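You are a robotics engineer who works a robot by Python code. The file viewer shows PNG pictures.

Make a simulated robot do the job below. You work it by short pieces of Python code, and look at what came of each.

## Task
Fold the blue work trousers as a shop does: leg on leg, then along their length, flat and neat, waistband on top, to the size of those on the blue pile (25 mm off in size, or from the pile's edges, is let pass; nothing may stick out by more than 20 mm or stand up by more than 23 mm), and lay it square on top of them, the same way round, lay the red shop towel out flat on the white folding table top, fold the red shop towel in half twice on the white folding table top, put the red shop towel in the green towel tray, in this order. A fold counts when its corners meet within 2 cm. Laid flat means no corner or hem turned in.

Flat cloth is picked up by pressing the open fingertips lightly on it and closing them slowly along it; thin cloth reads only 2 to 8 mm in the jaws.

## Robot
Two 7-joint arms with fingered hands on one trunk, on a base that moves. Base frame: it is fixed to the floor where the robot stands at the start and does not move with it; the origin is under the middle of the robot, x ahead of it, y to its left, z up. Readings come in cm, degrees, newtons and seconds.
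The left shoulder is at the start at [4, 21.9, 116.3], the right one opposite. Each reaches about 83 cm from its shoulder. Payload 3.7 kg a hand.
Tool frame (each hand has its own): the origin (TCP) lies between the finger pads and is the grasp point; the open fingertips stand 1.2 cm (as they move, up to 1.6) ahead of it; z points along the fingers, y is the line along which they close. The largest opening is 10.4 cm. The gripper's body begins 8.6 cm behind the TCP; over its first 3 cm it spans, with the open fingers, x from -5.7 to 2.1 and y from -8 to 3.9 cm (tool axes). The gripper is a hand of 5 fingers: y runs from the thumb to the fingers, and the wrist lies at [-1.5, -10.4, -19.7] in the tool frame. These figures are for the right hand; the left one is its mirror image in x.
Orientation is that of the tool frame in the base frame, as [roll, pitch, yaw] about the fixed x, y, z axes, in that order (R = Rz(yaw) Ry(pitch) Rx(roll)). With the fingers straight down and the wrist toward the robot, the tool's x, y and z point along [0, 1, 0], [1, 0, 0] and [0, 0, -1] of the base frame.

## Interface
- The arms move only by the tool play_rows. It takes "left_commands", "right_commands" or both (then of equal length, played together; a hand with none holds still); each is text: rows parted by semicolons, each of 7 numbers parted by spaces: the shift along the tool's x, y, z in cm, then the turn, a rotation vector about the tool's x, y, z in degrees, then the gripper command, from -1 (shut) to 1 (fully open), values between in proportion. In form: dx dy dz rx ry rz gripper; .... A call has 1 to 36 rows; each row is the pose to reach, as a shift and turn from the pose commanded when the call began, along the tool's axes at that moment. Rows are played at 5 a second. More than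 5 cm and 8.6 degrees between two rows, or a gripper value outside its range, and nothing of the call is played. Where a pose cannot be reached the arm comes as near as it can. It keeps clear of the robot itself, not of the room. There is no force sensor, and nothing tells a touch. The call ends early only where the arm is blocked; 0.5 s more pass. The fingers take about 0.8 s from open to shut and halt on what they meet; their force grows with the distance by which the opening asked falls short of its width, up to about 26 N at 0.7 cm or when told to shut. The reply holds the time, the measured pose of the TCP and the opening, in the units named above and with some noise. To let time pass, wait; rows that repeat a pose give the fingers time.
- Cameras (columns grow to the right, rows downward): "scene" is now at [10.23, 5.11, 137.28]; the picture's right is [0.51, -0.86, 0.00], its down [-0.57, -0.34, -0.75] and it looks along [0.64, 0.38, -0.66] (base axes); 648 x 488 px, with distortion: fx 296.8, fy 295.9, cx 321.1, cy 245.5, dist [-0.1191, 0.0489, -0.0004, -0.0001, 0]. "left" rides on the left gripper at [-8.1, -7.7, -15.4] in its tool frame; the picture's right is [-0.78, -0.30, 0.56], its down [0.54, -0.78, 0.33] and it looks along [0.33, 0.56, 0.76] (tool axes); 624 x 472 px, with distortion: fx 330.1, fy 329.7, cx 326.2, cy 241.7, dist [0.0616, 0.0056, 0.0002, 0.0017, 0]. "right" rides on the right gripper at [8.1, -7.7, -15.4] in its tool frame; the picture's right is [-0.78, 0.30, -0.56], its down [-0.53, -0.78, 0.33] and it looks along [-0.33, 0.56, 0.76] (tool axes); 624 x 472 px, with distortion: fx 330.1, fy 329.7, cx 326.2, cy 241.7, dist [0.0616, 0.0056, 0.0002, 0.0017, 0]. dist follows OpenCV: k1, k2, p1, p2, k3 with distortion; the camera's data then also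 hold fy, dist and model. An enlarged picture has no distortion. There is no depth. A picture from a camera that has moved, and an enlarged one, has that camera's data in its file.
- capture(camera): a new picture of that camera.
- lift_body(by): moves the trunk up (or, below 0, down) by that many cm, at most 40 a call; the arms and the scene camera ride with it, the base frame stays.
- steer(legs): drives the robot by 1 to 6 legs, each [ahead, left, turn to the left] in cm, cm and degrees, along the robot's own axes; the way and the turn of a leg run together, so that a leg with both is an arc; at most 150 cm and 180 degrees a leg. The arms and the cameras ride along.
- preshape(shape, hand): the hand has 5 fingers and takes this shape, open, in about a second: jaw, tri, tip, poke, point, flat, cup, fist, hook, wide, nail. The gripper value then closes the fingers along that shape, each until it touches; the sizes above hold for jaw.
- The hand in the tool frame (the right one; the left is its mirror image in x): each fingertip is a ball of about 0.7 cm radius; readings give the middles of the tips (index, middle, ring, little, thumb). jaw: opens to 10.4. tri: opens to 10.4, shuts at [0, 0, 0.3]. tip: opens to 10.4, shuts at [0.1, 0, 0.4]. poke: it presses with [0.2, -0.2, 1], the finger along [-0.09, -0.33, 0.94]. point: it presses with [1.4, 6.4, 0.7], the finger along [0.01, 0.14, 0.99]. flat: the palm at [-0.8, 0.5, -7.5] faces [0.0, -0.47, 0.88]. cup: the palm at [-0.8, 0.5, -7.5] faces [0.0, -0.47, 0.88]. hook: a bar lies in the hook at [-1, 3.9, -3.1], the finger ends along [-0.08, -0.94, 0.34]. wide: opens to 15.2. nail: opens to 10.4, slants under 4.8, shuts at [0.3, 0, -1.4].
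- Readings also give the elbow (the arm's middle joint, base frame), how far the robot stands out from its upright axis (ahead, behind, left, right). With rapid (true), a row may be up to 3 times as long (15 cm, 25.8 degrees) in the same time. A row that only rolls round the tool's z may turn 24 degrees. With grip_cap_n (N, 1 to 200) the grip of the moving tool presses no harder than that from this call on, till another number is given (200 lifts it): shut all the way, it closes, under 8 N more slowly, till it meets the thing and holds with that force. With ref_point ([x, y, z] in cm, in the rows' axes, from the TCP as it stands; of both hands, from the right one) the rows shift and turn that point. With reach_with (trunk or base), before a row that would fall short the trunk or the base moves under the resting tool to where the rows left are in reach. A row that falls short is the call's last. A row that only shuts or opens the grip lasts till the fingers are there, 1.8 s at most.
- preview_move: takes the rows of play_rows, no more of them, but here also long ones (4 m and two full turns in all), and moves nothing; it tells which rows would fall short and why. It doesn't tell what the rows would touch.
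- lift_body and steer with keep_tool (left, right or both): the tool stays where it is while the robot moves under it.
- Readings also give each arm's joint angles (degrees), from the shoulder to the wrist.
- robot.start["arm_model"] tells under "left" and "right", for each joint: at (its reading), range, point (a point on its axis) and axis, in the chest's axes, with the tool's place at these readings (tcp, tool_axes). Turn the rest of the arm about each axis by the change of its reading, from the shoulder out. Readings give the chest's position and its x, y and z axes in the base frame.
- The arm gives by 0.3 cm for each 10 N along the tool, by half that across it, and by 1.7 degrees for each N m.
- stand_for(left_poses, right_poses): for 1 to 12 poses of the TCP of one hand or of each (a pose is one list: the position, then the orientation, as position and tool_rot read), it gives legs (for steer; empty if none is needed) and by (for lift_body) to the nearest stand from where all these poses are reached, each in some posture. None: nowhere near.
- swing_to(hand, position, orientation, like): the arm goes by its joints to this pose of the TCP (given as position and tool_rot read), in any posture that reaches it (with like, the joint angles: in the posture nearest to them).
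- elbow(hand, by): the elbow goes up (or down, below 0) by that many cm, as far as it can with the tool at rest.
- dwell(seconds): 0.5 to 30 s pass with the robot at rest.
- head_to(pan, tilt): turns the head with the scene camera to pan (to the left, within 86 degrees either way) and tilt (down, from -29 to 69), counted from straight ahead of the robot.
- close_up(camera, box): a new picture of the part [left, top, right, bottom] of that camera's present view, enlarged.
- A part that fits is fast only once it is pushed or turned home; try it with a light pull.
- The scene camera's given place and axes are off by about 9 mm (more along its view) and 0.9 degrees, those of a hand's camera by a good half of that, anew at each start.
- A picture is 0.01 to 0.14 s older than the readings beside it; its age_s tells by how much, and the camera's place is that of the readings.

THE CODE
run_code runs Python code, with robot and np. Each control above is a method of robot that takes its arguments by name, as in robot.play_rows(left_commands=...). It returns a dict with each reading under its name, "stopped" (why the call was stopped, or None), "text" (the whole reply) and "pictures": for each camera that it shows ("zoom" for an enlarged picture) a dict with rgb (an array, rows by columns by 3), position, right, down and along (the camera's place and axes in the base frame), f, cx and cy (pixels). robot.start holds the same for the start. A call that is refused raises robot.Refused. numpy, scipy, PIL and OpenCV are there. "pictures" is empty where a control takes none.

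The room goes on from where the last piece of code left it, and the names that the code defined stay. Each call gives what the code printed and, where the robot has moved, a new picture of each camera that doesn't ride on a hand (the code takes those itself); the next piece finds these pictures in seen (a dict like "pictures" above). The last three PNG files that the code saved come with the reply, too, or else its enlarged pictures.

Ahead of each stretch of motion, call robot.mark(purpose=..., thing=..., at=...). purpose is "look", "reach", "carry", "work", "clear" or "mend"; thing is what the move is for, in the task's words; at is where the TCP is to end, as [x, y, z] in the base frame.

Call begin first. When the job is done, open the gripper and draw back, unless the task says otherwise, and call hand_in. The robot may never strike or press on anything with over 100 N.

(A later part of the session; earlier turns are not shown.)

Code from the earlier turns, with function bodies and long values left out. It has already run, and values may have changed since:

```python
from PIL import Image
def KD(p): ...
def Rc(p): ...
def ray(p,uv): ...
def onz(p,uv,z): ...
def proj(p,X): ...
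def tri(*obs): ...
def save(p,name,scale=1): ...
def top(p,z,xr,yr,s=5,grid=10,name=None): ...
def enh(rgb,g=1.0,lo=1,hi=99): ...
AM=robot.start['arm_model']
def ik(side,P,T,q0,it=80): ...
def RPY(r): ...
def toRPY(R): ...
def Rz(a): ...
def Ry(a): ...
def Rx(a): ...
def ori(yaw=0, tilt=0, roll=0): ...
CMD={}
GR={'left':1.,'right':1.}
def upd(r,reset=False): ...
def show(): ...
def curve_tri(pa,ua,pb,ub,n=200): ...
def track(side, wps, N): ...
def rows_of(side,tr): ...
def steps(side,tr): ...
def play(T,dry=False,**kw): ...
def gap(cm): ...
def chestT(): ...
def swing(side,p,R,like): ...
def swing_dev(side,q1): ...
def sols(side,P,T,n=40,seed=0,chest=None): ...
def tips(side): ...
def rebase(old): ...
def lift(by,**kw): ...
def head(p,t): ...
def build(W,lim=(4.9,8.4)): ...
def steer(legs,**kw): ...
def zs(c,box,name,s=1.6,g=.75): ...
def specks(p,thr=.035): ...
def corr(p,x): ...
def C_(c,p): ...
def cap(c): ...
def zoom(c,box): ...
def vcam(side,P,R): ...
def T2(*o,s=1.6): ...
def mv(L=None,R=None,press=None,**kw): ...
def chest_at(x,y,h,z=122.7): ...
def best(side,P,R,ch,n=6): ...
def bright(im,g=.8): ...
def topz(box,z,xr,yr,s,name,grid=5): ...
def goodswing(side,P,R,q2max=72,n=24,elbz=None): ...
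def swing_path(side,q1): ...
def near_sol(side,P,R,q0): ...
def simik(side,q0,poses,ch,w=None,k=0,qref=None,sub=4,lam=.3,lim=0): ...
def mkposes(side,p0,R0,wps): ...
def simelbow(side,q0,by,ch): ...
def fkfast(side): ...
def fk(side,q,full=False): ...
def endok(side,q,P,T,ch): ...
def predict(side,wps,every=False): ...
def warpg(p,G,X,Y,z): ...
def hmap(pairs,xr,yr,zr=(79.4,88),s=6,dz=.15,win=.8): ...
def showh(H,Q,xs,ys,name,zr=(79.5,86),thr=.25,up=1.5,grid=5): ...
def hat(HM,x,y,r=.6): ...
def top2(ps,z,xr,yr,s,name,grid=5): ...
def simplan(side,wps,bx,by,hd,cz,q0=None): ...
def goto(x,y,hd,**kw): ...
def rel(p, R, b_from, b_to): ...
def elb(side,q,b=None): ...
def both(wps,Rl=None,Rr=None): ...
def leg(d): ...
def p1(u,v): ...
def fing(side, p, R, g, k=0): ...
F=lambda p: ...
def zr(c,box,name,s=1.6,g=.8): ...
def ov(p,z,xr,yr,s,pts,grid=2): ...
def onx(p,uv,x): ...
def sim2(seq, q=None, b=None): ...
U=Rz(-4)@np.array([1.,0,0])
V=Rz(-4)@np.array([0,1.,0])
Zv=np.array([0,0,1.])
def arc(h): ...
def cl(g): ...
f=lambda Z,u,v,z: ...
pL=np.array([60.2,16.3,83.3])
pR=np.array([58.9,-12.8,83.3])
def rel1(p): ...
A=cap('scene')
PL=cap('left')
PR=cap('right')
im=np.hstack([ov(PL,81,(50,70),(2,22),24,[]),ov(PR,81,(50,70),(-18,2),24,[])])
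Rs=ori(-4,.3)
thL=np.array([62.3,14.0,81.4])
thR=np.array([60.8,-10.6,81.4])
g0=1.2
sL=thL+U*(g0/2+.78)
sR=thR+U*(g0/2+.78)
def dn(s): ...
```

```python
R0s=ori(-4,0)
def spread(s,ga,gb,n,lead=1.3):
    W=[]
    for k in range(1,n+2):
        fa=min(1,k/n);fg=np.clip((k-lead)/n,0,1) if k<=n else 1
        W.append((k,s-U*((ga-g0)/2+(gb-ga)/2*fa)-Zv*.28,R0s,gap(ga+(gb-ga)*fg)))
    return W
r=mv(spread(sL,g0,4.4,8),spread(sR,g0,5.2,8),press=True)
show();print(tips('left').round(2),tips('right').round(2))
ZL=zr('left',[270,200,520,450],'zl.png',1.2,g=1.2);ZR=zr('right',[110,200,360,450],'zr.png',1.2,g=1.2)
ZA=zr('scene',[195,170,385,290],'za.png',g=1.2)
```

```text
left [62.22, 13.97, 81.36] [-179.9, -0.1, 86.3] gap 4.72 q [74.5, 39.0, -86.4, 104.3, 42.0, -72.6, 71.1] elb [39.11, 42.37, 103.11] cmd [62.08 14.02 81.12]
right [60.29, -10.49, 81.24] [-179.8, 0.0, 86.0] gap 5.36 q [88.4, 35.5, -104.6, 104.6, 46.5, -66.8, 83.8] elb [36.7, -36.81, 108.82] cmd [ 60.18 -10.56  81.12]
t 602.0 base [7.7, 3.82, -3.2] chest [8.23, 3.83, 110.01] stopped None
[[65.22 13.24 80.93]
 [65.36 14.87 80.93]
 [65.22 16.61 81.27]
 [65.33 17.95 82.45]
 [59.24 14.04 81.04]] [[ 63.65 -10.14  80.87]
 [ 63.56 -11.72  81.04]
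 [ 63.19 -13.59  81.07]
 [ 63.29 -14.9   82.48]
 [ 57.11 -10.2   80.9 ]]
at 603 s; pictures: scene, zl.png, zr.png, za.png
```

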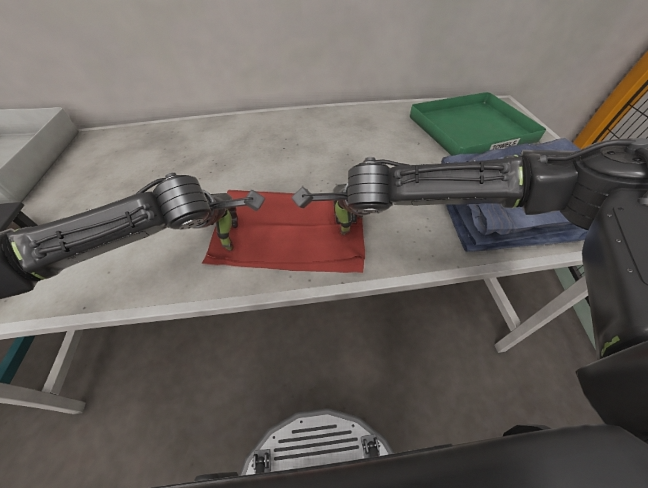

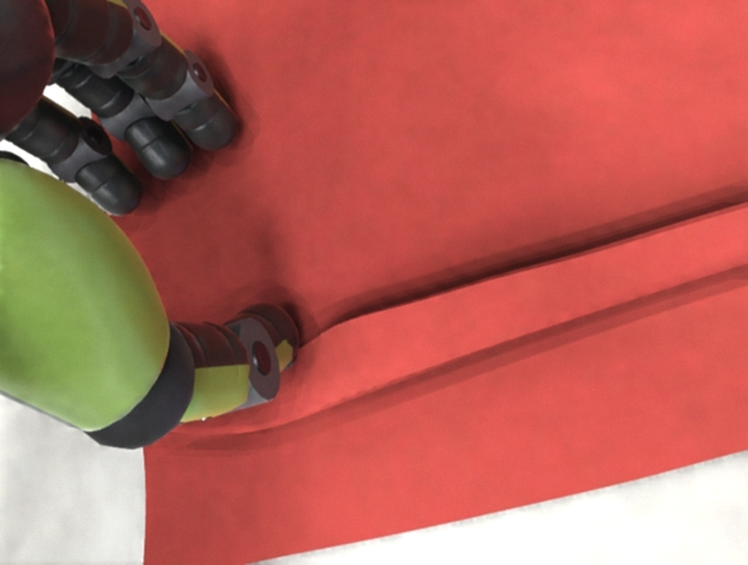

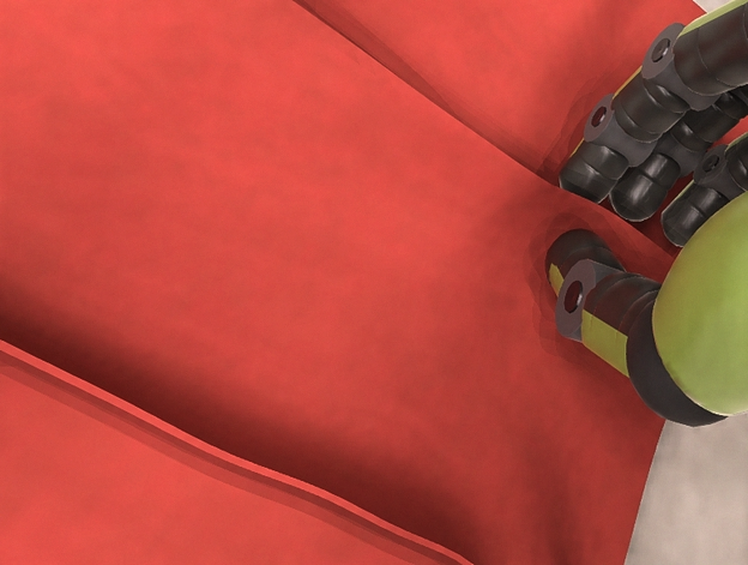

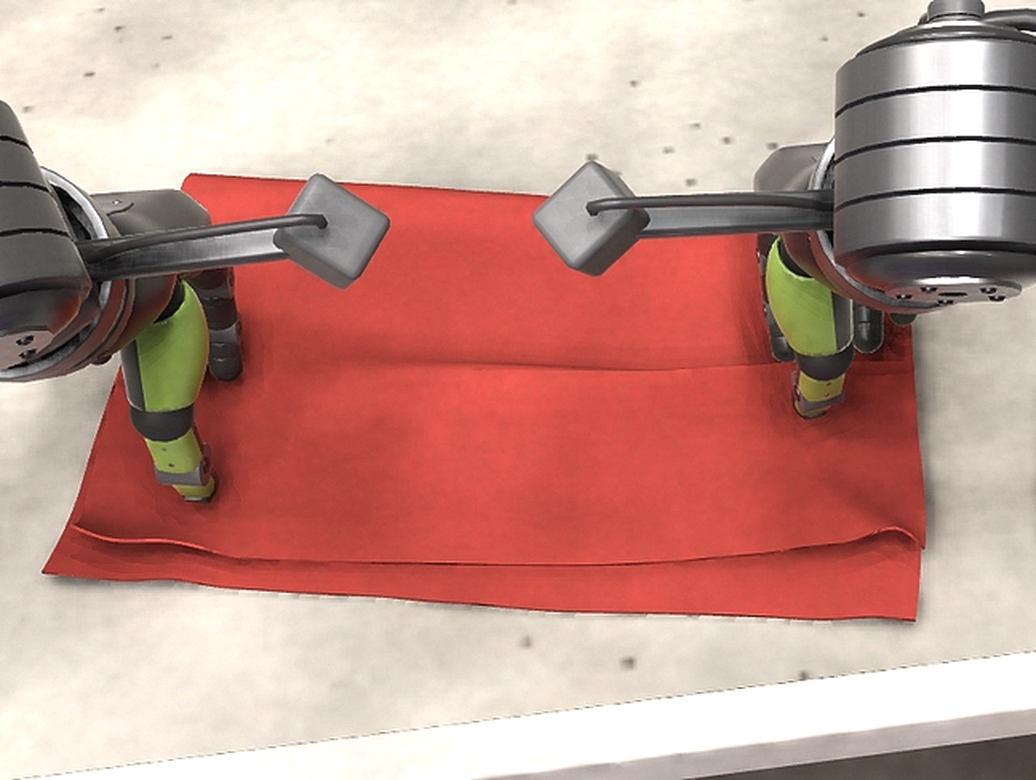

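```python
r=robot.capture(camera='scene');print(r['text'][:1500])
A=cap('scene');PL=cap('left');PR=cap('right')
Image.fromarray(np.hstack([PL['rgb'],PR['rgb']])).save('h.png')
ZA=zr('scene',[195,170,385,290],'za.png',g=1.2)
im=top(A,80.5,(42,90),(-26,30),14,5,'t.png')
```

```text
taken
at 603 s; pictures: h.png, za.png, t.png
```

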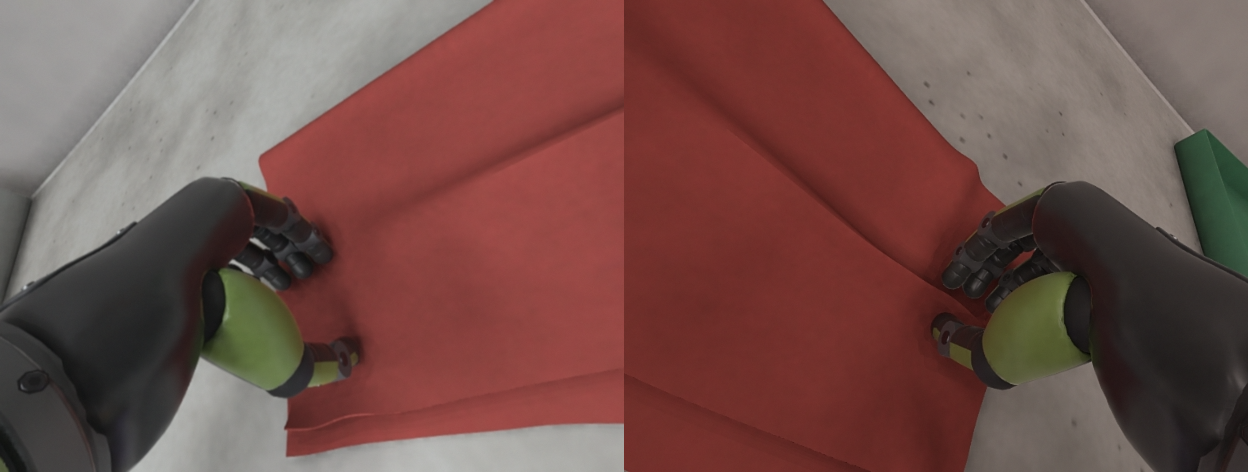

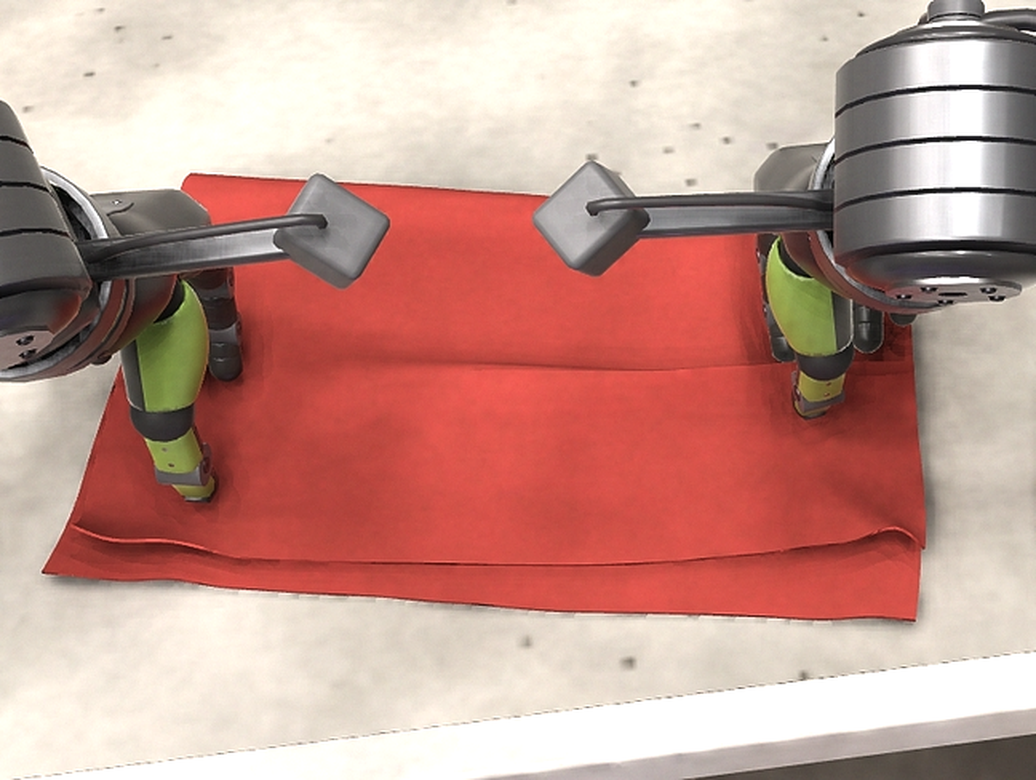

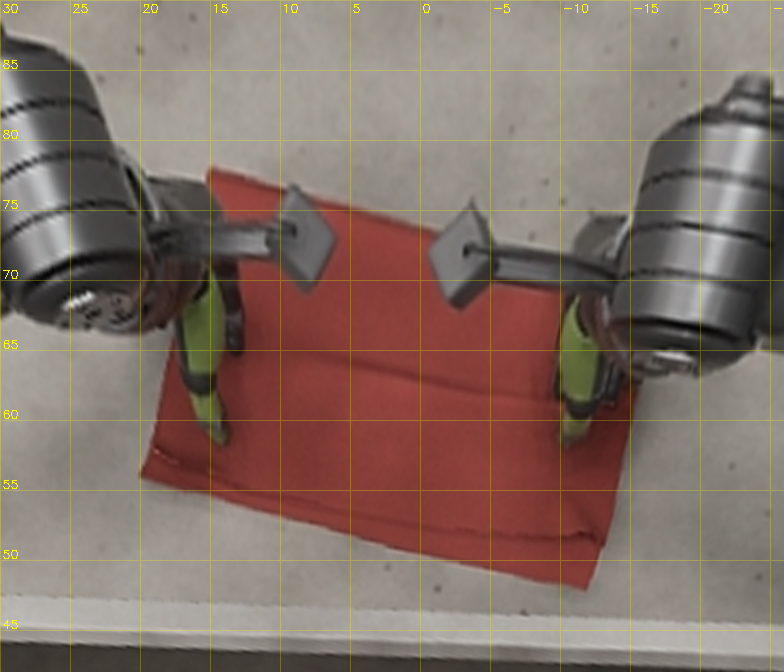

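```python
r=upd(robot.dwell(seconds=0.5));print(r['text'][:2500])
show();print(tips('left').round(2),tips('right').round(2));print(GR)
ZR=zr('right',[150,130,450,430],'zr.png',1.6,g=1.2)
ZL=zr('left',[250,220,500,470],'zl.png',1.6,g=1.2)
```

```text
time_s: 603.4
left_position: [62.32, 14.01, 81.45]
left_tool_rot: [-180.0, -0.1, 86.3]
left_finger_gap: 4.61
left_shape: jaw
left_fingertips: [[-0.54, 3.04, 0.42], [1.1, 3.08, 0.43], [2.77, 2.9, 0.05], [4.16, 3.15, -1.15], [0.03, -3.02, 0.29]]
left_joint angles: [74.5, 39.1, -86.5, 104.4, 42.0, -72.6, 71.1]
left_elbow: [39.1, 42.42, 103.36]
right_position: [60.29, -10.46, 81.19]
right_tool_rot: [-179.9, 0.0, 86.0]
right_finger_gap: 2.44
right_shape: jaw
right_fingertips: [[0.72, 1.65, 0.33], [-1.16, 1.78, 0.26], [-2.76, 1.37, 0.04], [-4.17, 1.59, -1.24], [0.02, -1.58, 0.11]]
right_joint angles: [88.3, 35.4, -104.7, 104.6, 46.3, -66.8, 83.9]
right_elbow: [36.7, -36.81, 108.82]
trunk travel left (down, up): [-33.7, 13.4]
robot x, y, heading: [7.7, 3.82, -3.2]
stands out: [60.1, 38.1, 46.8, 45.6]
chest position: [8.21, 3.84, 110.02]
chest axes: [[0.9985, -0.0543, -0.0012], [0.0543, 0.9985, -0.0001], [0.0012, 0.0001, 1.0]]
head pan, tilt: [-7.9, 51.9]
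left [62.32, 14.01, 81.45] [-180.0, -0.1, 86.3] gap 4.61 q [74.5, 39.1, -86.5, 104.4, 42.0, -72.6, 71.1] elb [39.1, 42.42, 103.36] cmd [62.08 14.02 81.12]
right [60.29, -10.46, 81.19] [-179.9, 0.0, 86.0] gap 2.44 q [88.3, 35.4, -104.7, 104.6, 46.3, -66.8, 83.9] elb [36.7, -36.81, 108.82] cmd [ 60.18 -10.56  81.12]
t 603.4 base [7.7, 3.82, -3.2] chest [8.21, 3.84, 110.02] stopped None
[[65.32 13.28 81.03]
 [65.46 14.91 81.02]
 [65.39 16.59 81.4 ]
 [65.73 17.96 82.61]
 [59.31 14.24 81.16]] [[ 61.99  -9.86  80.86]
 [ 61.98 -11.74  80.93]
 [ 61.46 -13.31  81.15]
 [ 61.59 -14.73  82.43]
 [ 58.72 -10.33  81.08]]
{'left': -0.15384615384615385, 'right': 0.0}
at 603 s; pictures: scene, zr.png, zl.png
```

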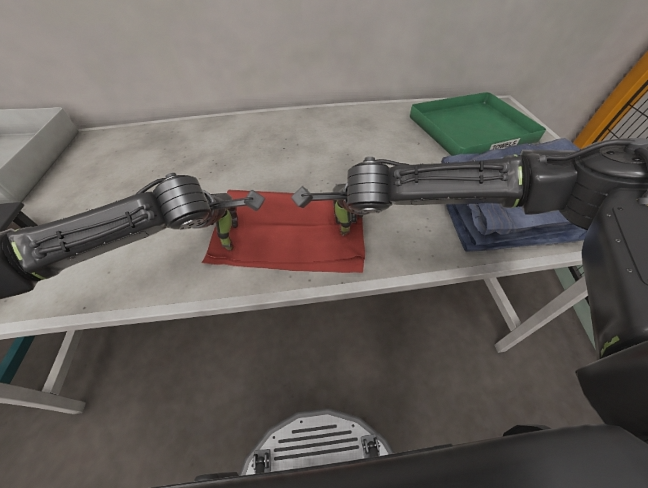

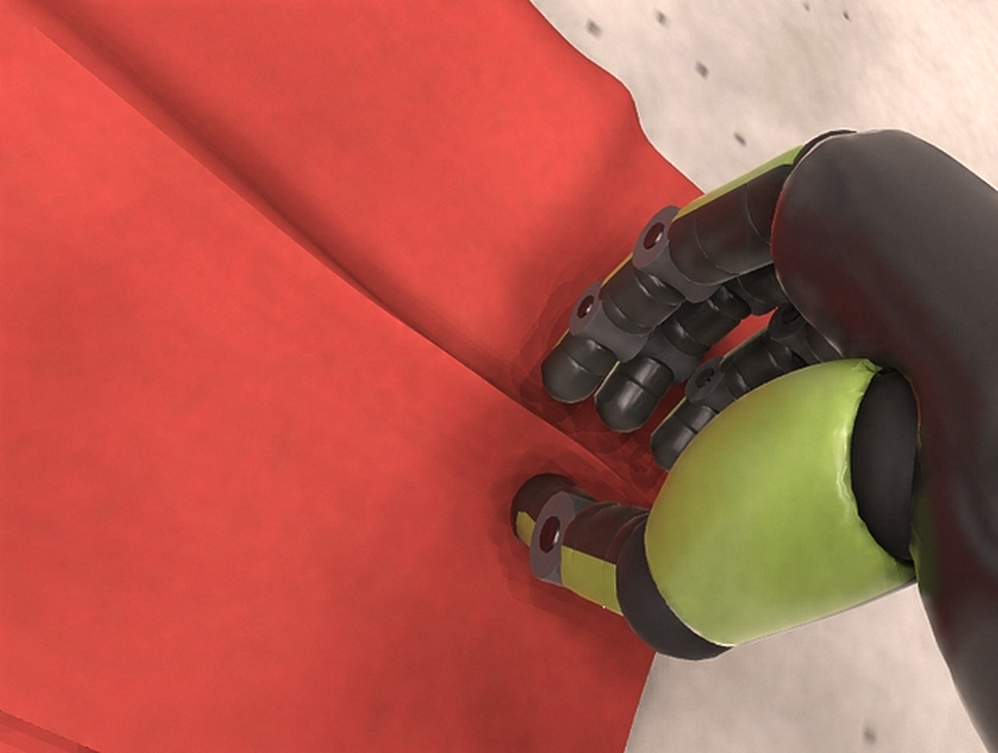

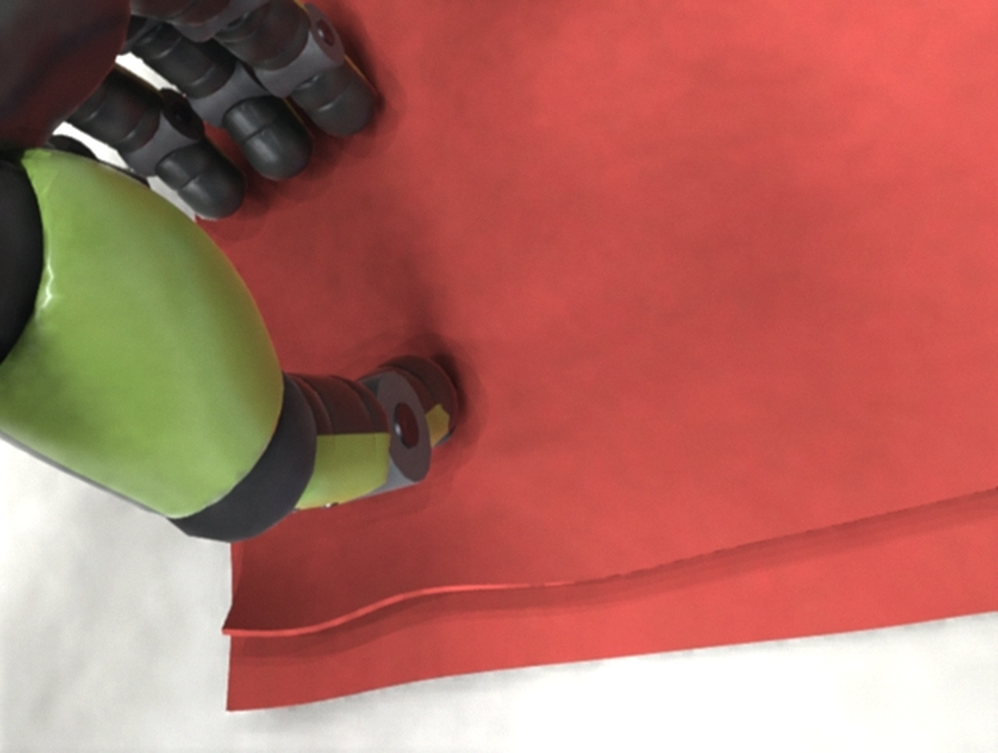

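```python
cL=CMD['left'][0].copy();cR=CMD['right'][0].copy()
robot.mark(purpose='clear',thing='red shop towel',at=list(cR+Zv*9))
WL=[(2,cL,R0s,gap(4.4)),(3,cL+Zv*.9,R0s,gap(4.4)),(8,cL+Zv*9+V*3,R0s,gap(4.4))]
WR=[(1,cR,R0s,gap(6.0)),(2,cR+Zv*.1,R0s,gap(6.6)),(3,cR+Zv*1.2,R0s,gap(6.6)),(8,cR+Zv*9-V*3,R0s,gap(6.6))]
r=mv(WL,WR)
show()
A=cap('scene');PL=cap('left');PR=cap('right')
Image.fromarray(np.hstack([PL['rgb'],PR['rgb']])).save('h.png')
ZA=zr('scene',[195,170,385,290],'za.png',g=1.2)
im=top(A,80.5,(42,90),(-26,30),14,5,'t.png')
```

```text
left [62.15, 17.1, 90.05] [-179.6, -0.2, 86.4] gap 4.35 q [83.7, 44.7, -81.9, 108.1, 53.9, -78.1, 64.5] elb [38.36, 44.88, 107.6] cmd [62.29 17.01 90.12]
right [60.04, -13.44, 89.97] [-179.6, 0.1, 86.0] gap 6.47 q [97.9, 41.8, -100.1, 108.9, 58.4, -71.3, 75.2] elb [34.65, -38.97, 112.86] cmd [ 59.97 -13.55  90.12]
t 606.6 base [7.7, 3.82, -3.2] chest [8.28, 3.84, 109.96] stopped None
at 607 s; pictures: scene, h.png, za.png, t.png
```

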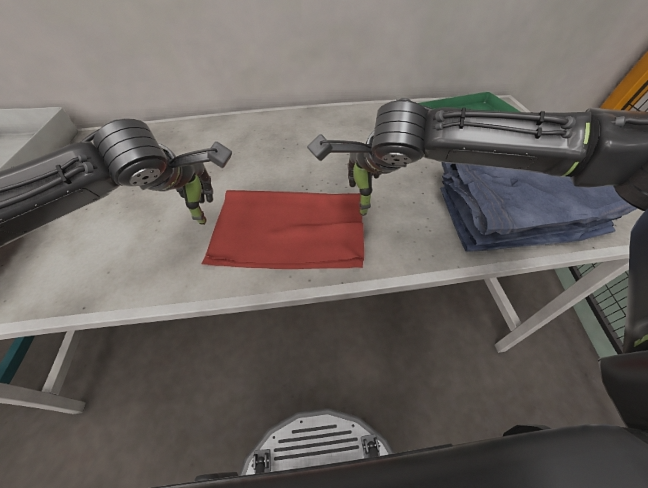

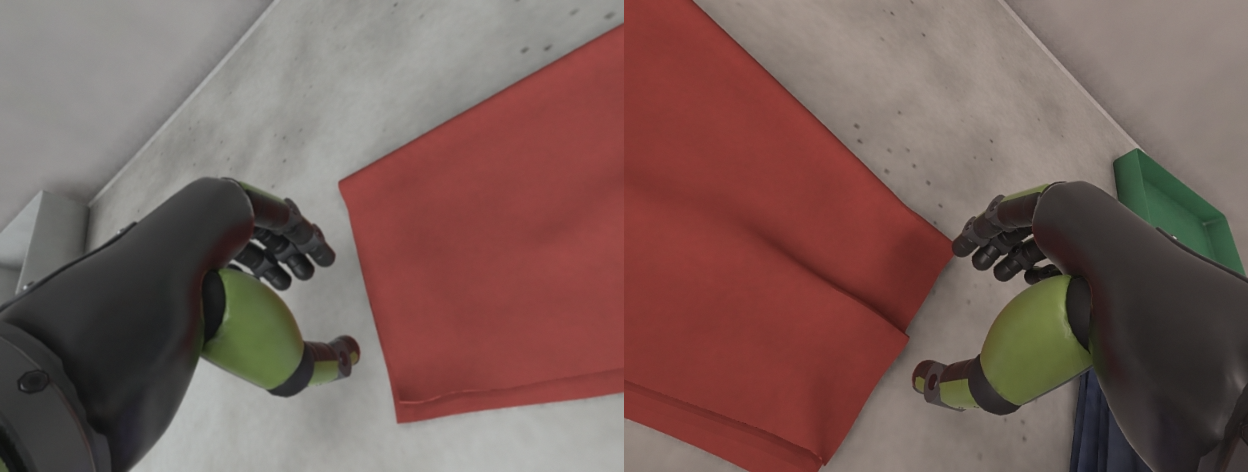

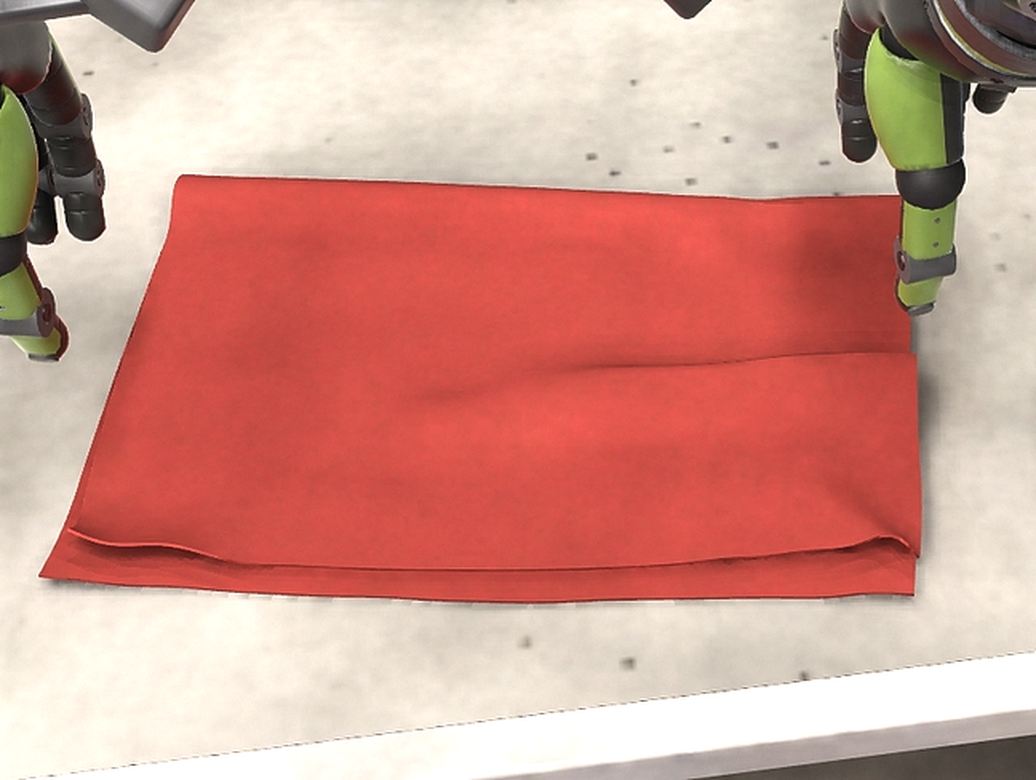

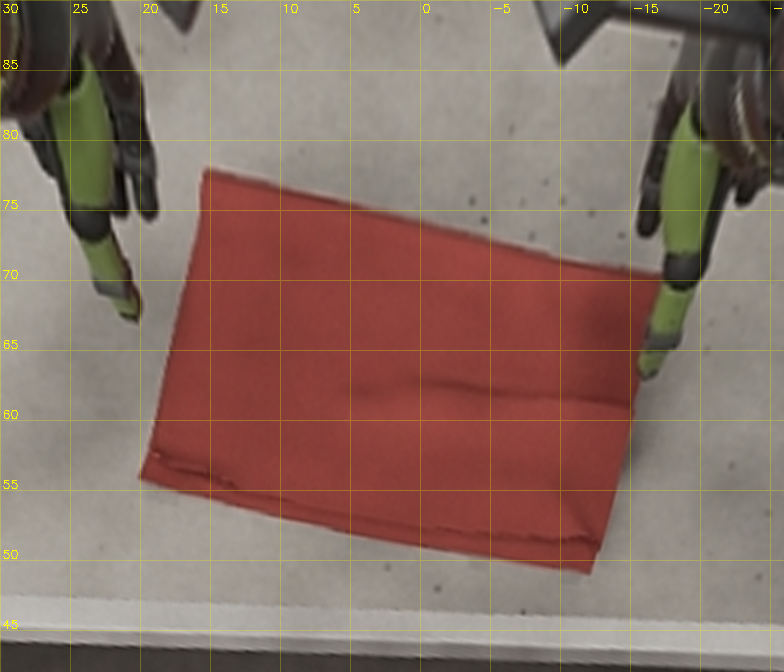

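```python
ZL=zr('left',[360,350,480,470],'zl.png',1.6,g=1.2)
ZR=zr('right',[130,302,300,472],'zr.png',1.6,g=1.2)
ZA1=zr('scene',[195,240,245,278],'z1.png',1.,g=1.2);ZA2=zr('scene',[330,210,410,275],'z2.png',1.,g=1.2)
a=np.array(Image.open('z1.png'));b=np.array(Image.open('z2.png'));print(a.shape,b.shape)
h=max(a.shape[0],b.shape[0]);pad=lambda x:np.pad(x,((0,h-x.shape[0]),(0,0),(0,0)))
Image.fromarray(np.hstack([pad(a),pad(b)])).save('za.png')
Image.open('zl.png').save('zl2.png');Image.open('zr.png').save('zr2.png')
```

```text
(488, 648, 3) (488, 648, 3)
at 607 s; pictures: za.png, zl2.png, zr2.png
```

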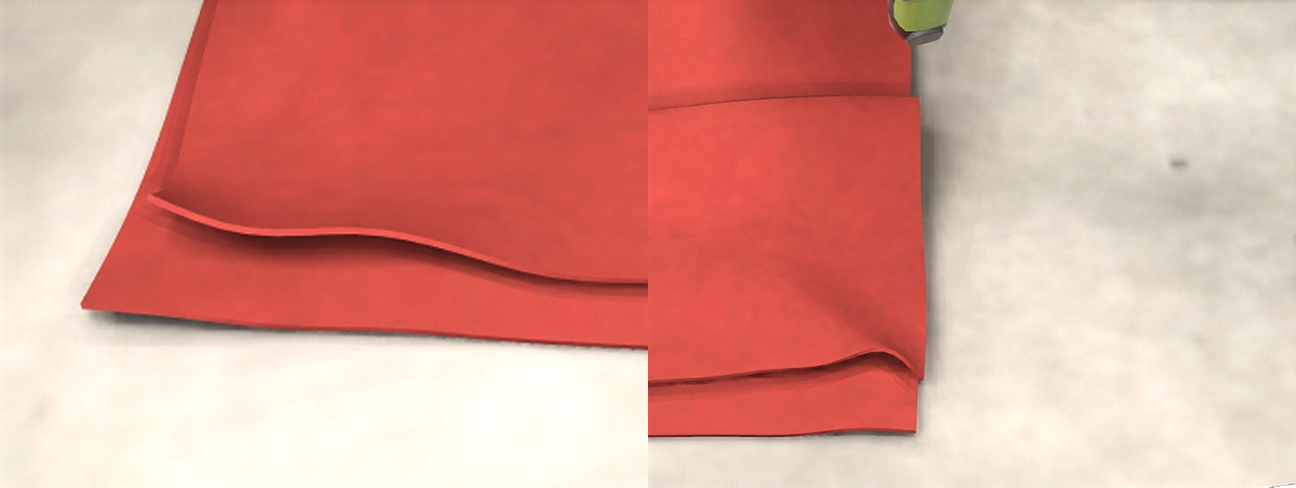

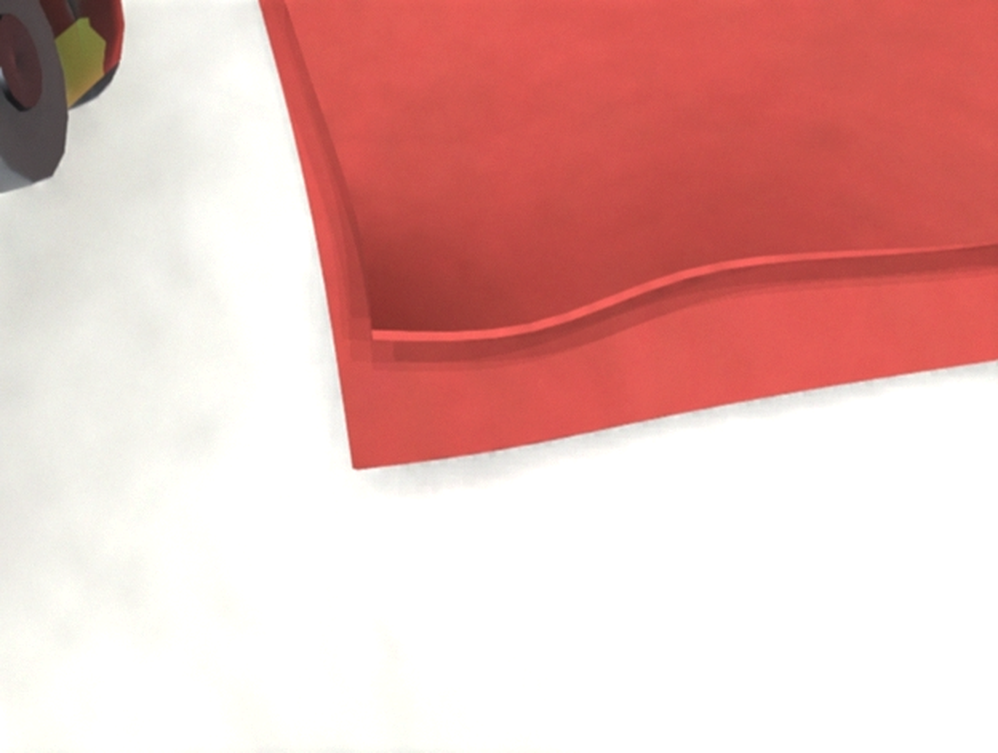

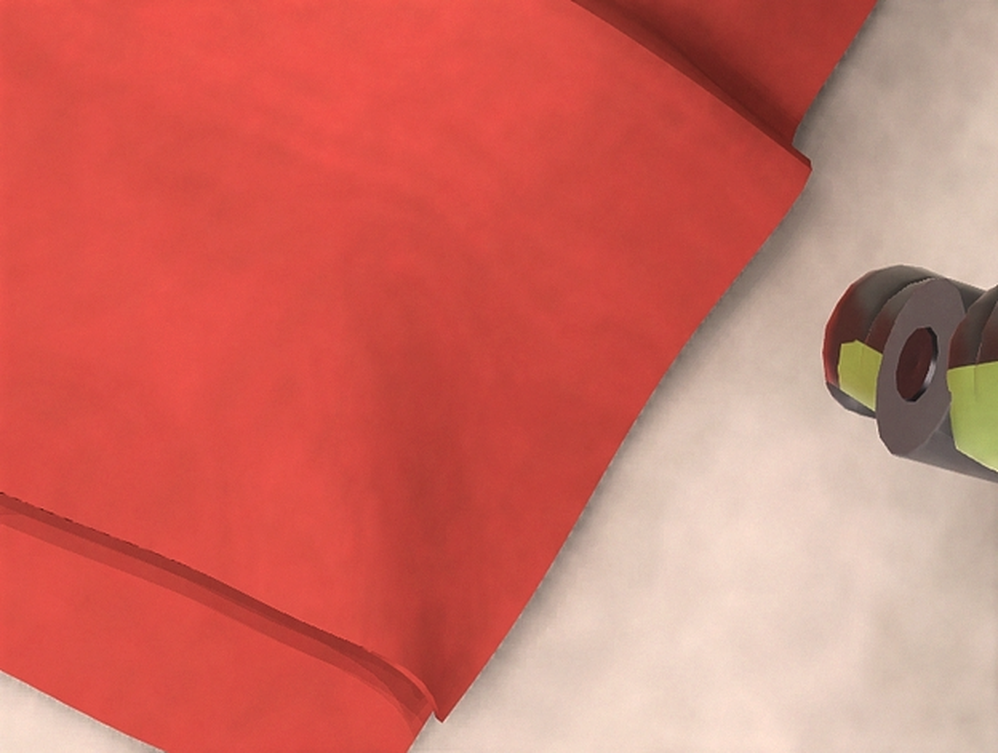

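```python
t=lambda *o:(lambda X,e:(X.round(2),e))(*tri(*o))
a=t((ZA1,(152,199)),(ZL,(373/1.6,335/1.6)));b=t((ZA1,(82,306)),(ZL,(353/1.6,467/1.6)))
print('L top',a,'L bottom',b,np.linalg.norm(a[0]-b[0]))
c=t((ZA2,(924-648,378)),(ZR,(443/1.6,721/1.6)));d=onz(ZA2,(916-648,431),80.2)
print('R top',c,'R bottom',d,np.linalg.norm(c[0]-d))
print('ridge',t((ZA2,(917-648,98)),(ZR,(811/1.6,166/1.6))))
print('fold L',t((ZA,(180/1.6,177/1.6)),(PL,(339.5,182))))
im=np.hstack([ov(PL,80.4,(46,82),(0,24),20,[]),ov(PR,80.4,(46,82),(-22,2),20,[])]);Image.fromarray(im).save('o.png')
```

```text
L top (array([56.97, 18.8 , 81.42]), [0.03, 0.03]) L bottom (array([56.09, 20.28, 80.  ]), [0.0, 0.0]) 2.2318602106762864
R top (array([ 50.82, -13.07,  80.1 ]), [0.07, 0.07]) R bottom [ 49.07 -12.29  80.2 ] 1.9162036154350381
ridge (array([ 59.53, -15.07,  81.79]), [0.11, 0.11])
fold L (array([77.28, 15.09, 80.81]), [0.09, 0.09])
at 607 s; pictures: o.png
```

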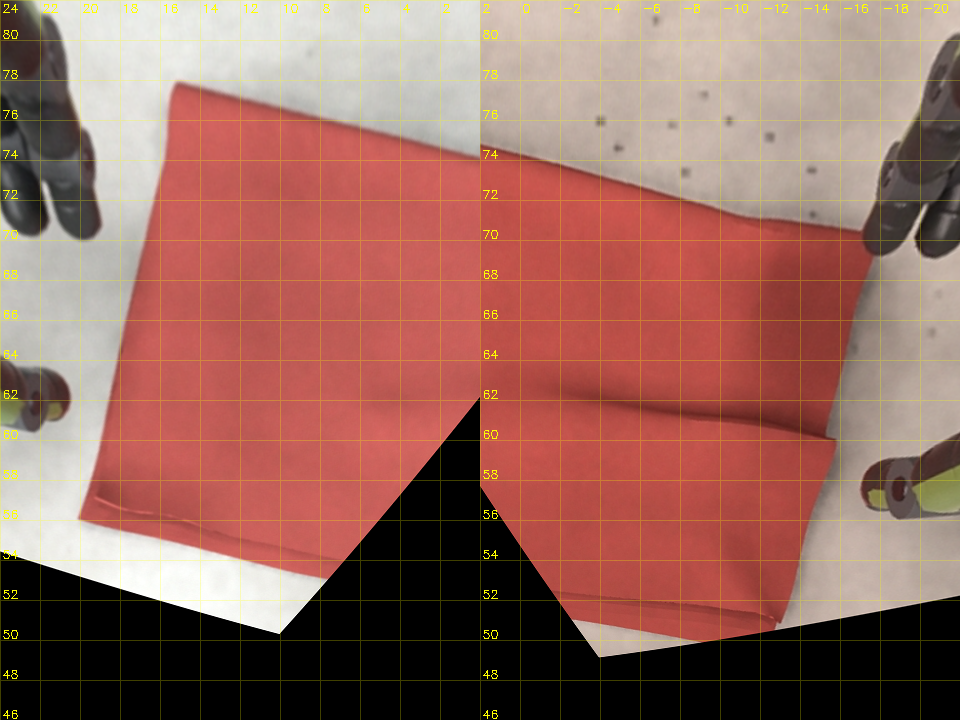

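```python
U=Rz(-13)@np.array([1.,0,0]);V=Rz(-13)@np.array([0,1.,0])
RL=ori(-13,0);RR=ori(-13,.3)
pL=np.array([57.7,18.0,81.0]);pR=np.array([59.6,-12.2,80.9])
robot.mark(purpose='mend',thing='corners of the red shop towel',at=list(pR))
sL=pL+2.8*U-1.0*V
WL=[(5,sL+Zv*2.6,RL,-1),(7,sL+Zv*.95,RL,-1),(10,pL+Zv*.75,RL,-1),(12,pL-Zv*.1,RL,-1),(16,pL-Zv*.1,RL,-1),(17,pL+Zv*1.2,RL,-1),(22,pL+Zv*9+2*U+1*V,RL,gap(3))]
WR=[(6,pR+Zv*3,RR,gap(6.9)),(8,pR+Zv*1,RR,gap(6.9)),(10,pR,RR,gap(6.9)),(11,pR-.15*U,RR,gap(6.9)),(15,pR-.7*U,RR,gap(9.5)),(16,pR-.7*U+Zv*.9,RR,gap(9.9)),(17,pR-.7*U+Zv*2.2,RR,gap(9.9)),(22,pR+Zv*9-2*U-2*V,RR,gap(7))]
q=sim2([('arm',WL,WR)])
r=mv(WL,WR)
show()
A=cap('scene');PL=cap('left');PR=cap('right')
Image.fromarray(np.hstack([PL['rgb'],PR['rgb']])).save('h.png')
ZA=zr('scene',[195,170,385,290],'za.png',g=1.2)
im=top(A,80.5,(42,90),(-26,30),14,5,'t.png')
```

```text
left 0.0 28 [ 83  52 -82 113  57 -71  55] q2max 52.0 elb [ 35.4  47.8 107.9]
right 0.0 29 [  98   41 -100  115   56  -80   88] q2max 41.0 elb [ 34.6 -39.3 113.1]
left [60.25, 18.49, 89.98] [179.9, 0.2, 76.7] gap 2.93 q [82.0, 51.3, -80.5, 113.0, 57.2, -71.7, 54.6] elb [35.4, 47.95, 107.67] cmd [59.87 18.52 90.  ]
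right [57.23, -13.81, 89.82] [179.3, 0.1, 77.1] gap 6.84 q [97.4, 42.2, -100.0, 116.0, 54.6, -80.2, 88.6] elb [34.47, -39.17, 113.08] cmd [ 57.2 -13.7  89.9]
t 611.7 base [7.7, 3.82, -3.2] chest [8.23, 3.88, 110.09] stopped None
at 612 s; pictures: scene, h.png, za.png, t.png
```

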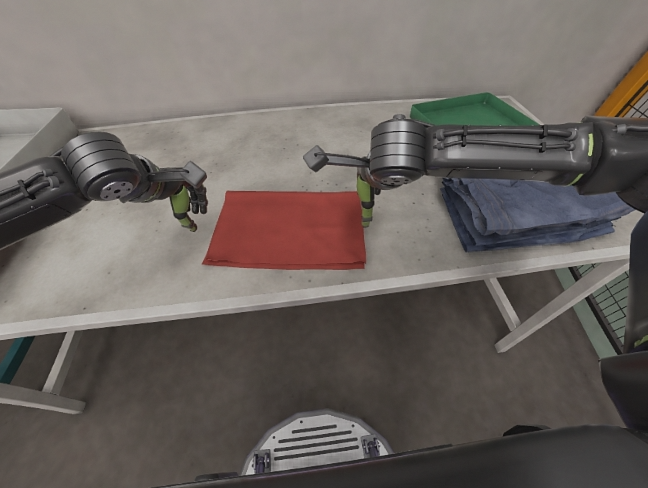

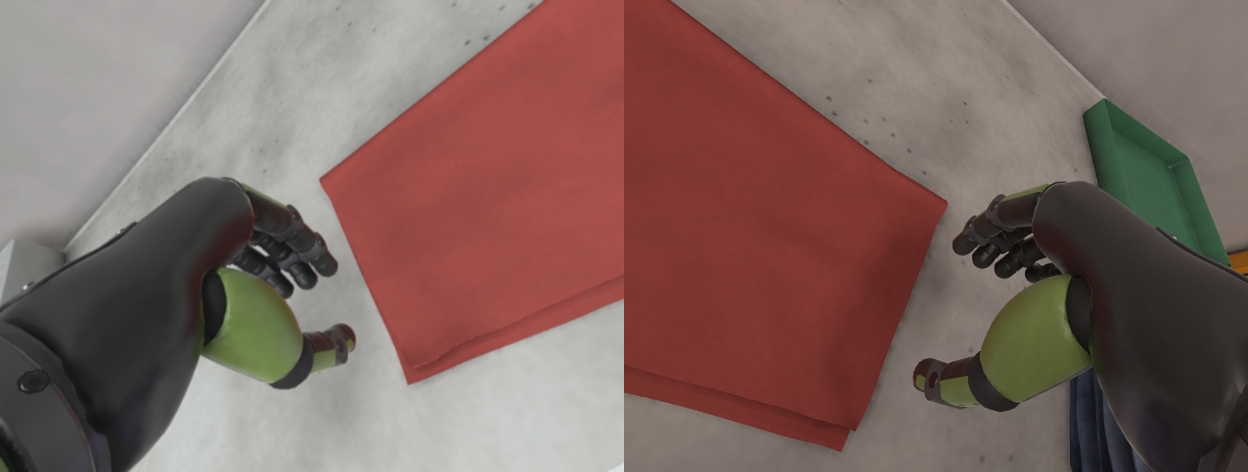

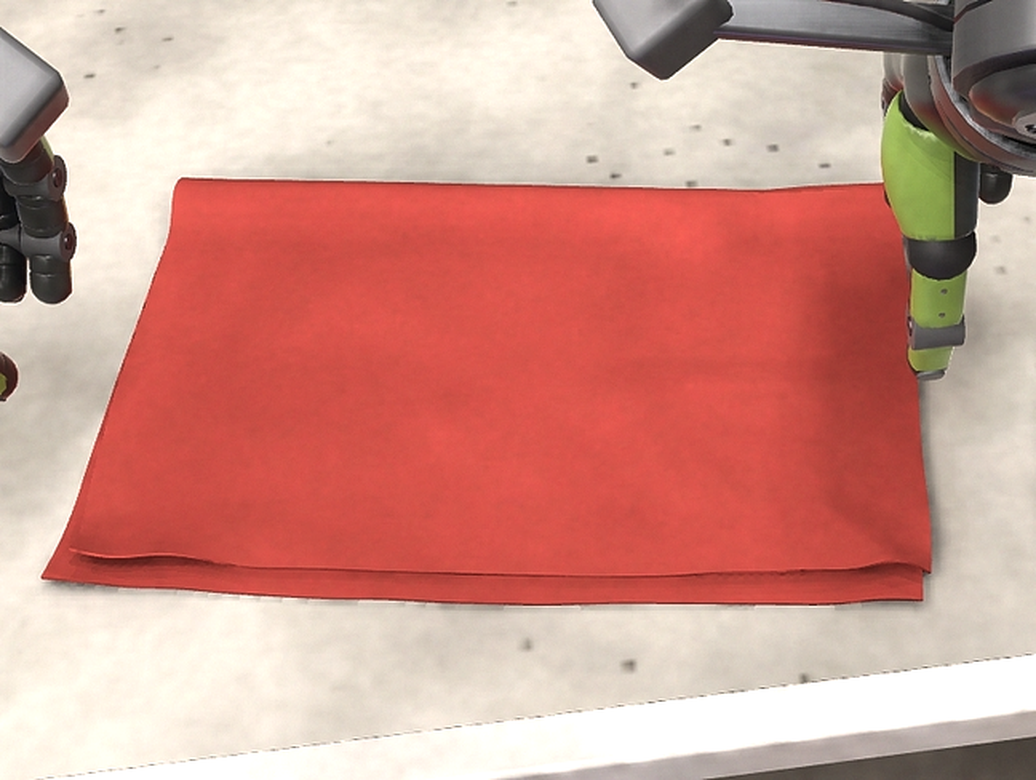

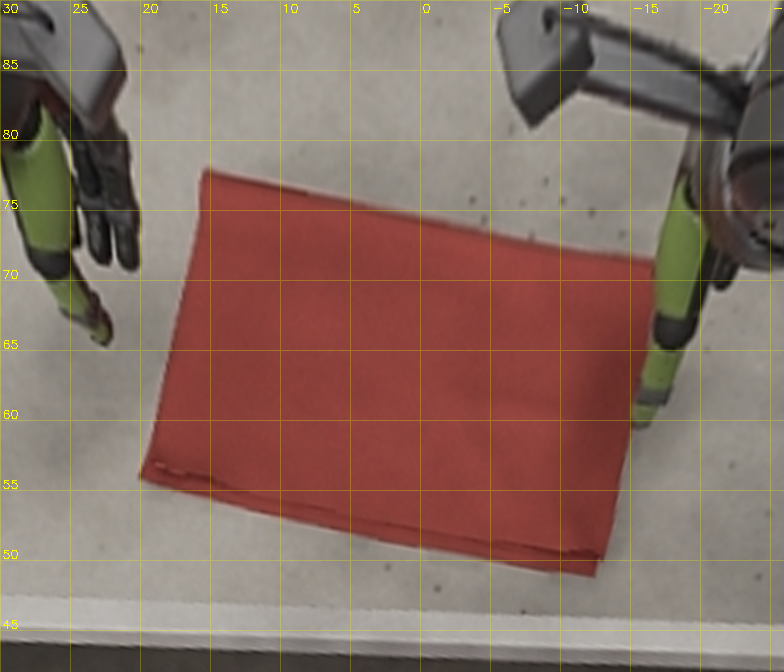

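```python
ZL=zr('left',[370,310,470,410],'zl.png',1.,g=1.2)
ZR=zr('right',[170,372,270,472],'zr.png',1.,g=1.2)
ZA1=zr('scene',[195,240,245,278],'z1.png',1.,g=1.2);ZA2=zr('scene',[335,243,385,281],'z2.png',1.,g=1.2)
def grid(names,out):
    I=[np.array(Image.open(n)) for n in names];h=max(i.shape[0] for i in I);w=max(i.shape[1] for i in I)
    I=[np.pad(i,((0,h-i.shape[0]),(0,w-i.shape[1]),(0,0))) for i in I]
    Image.fromarray(np.vstack([np.hstack(I[k:k+2]) for k in range(0,len(I),2)])).save(out)
grid(['z1.png','z2.png','zl.png','zr.png'],'g.png')
im=np.hstack([ov(PL,80.3,(46,82),(0,24),20,[]),ov(PR,80.3,(46,82),(-22,2),20,[])]);Image.fromarray(im).save('o.png')
```

```text
at 612 s; pictures: z2.png, g.png, o.png
```

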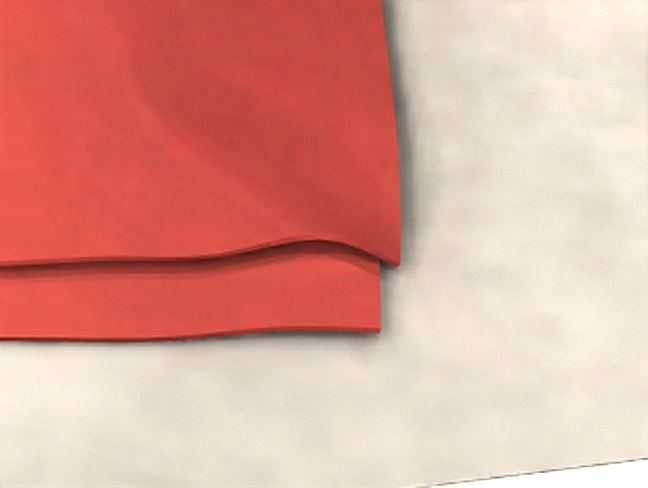

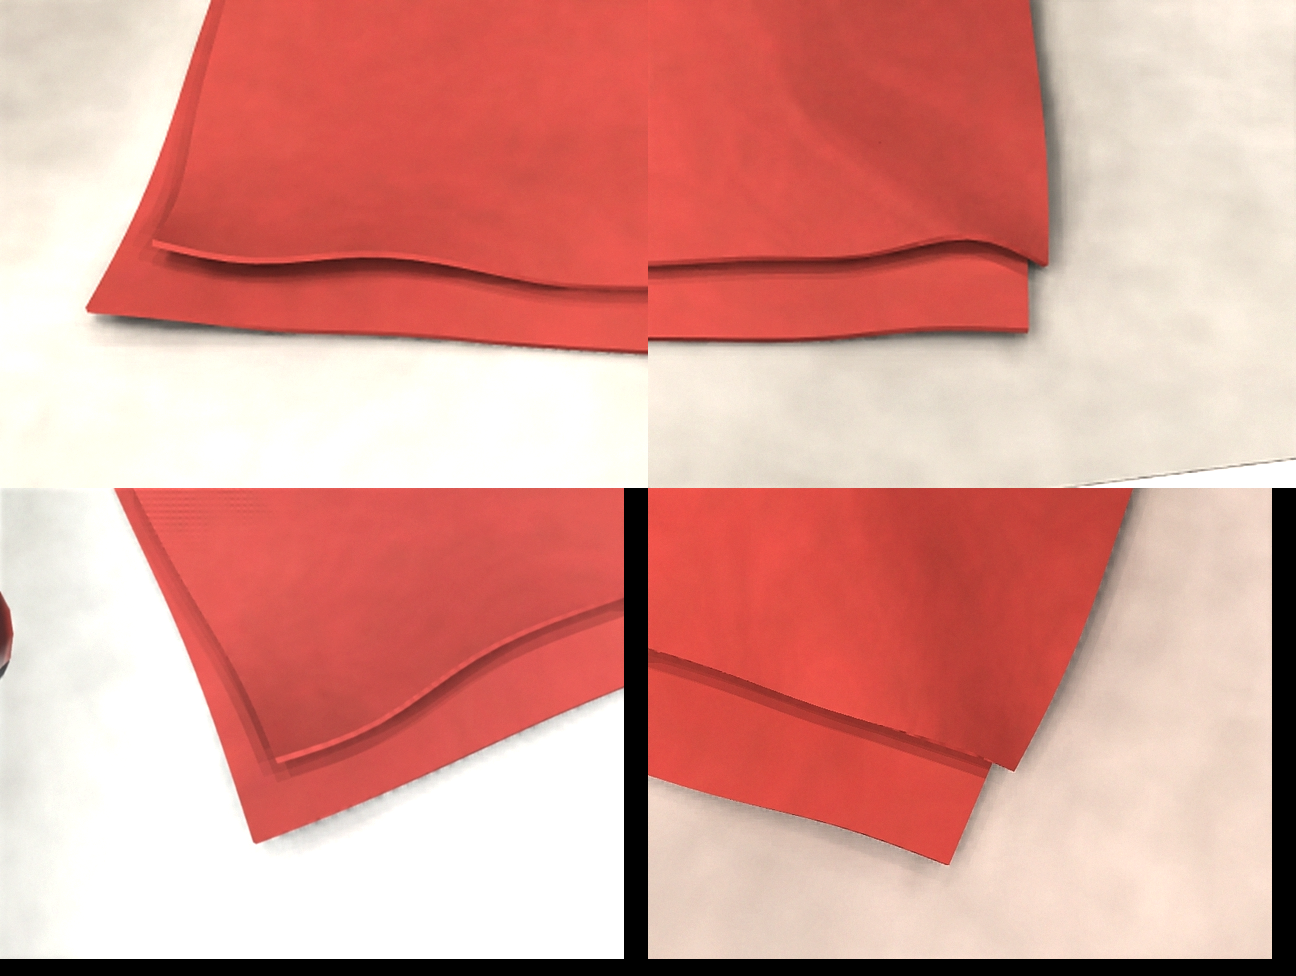

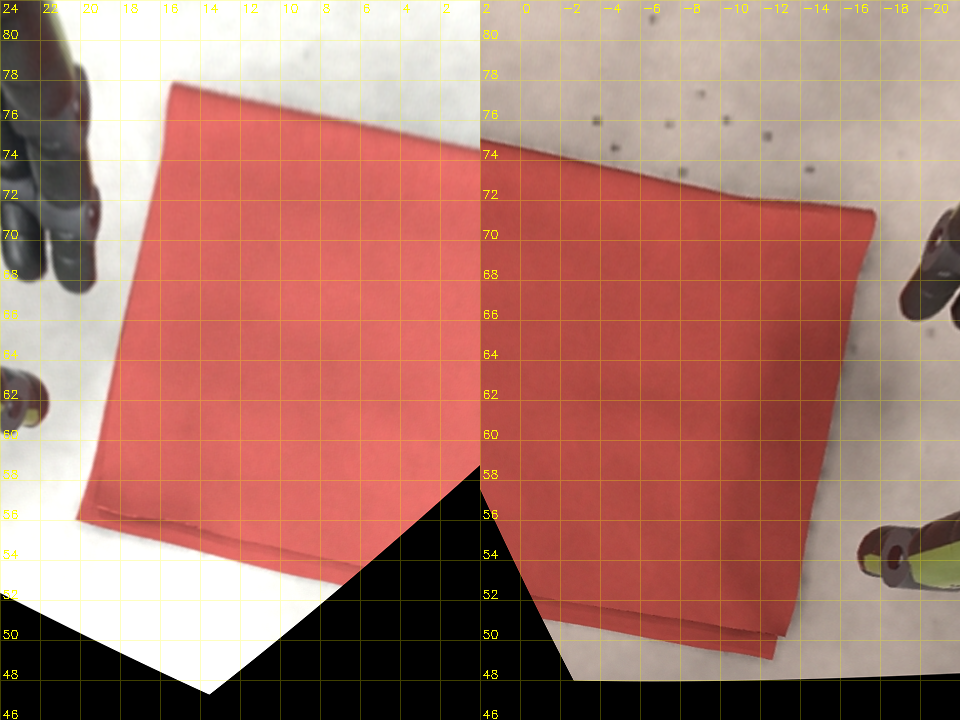

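```python
a=t((ZA1,(154,244)),(ZL,(279,762-488)));b=t((ZA1,(87,309)),(ZL,(255,842-488)))
print('L top',a,'L bottom',b,np.linalg.norm(a[0]-b[0]))
c=t((ZA2,(1047-648,264)),(ZR,(1014-648,770-488)));d=t((ZA2,(1028-648,330)),(ZR,(948-648,864-488)))
print('R top',c,'R bottom',d,np.linalg.norm(c[0]-d[0]))
for s in AM: print(s,AM[s]['range'])
```

```text
L top (array([56.5 , 18.96, 80.97]), [0.05, 0.05]) L bottom (array([56.06, 20.26, 80.09]), [0.03, 0.03]) 1.630337388395418
R top (array([ 50.15, -13.32,  80.01]), [0.05, 0.05]) R bottom (array([ 48.98, -12.68,  80.01]), [0.05, 0.05]) 1.3336041391657438
left [[-66.0, 170.0], [-23.0, 147.0], [-147.0, 147.0], [2.0, 144.0], [-164.0, 164.0], [-115.0, 115.0], [-172.0, 172.0]]
right [[-66.0, 170.0], [-23.0, 147.0], [-147.0, 147.0], [2.0, 144.0], [-164.0, 164.0], [-115.0, 115.0], [-172.0, 172.0]]
at 612 s; pictures: none, as the robot has not moved
```

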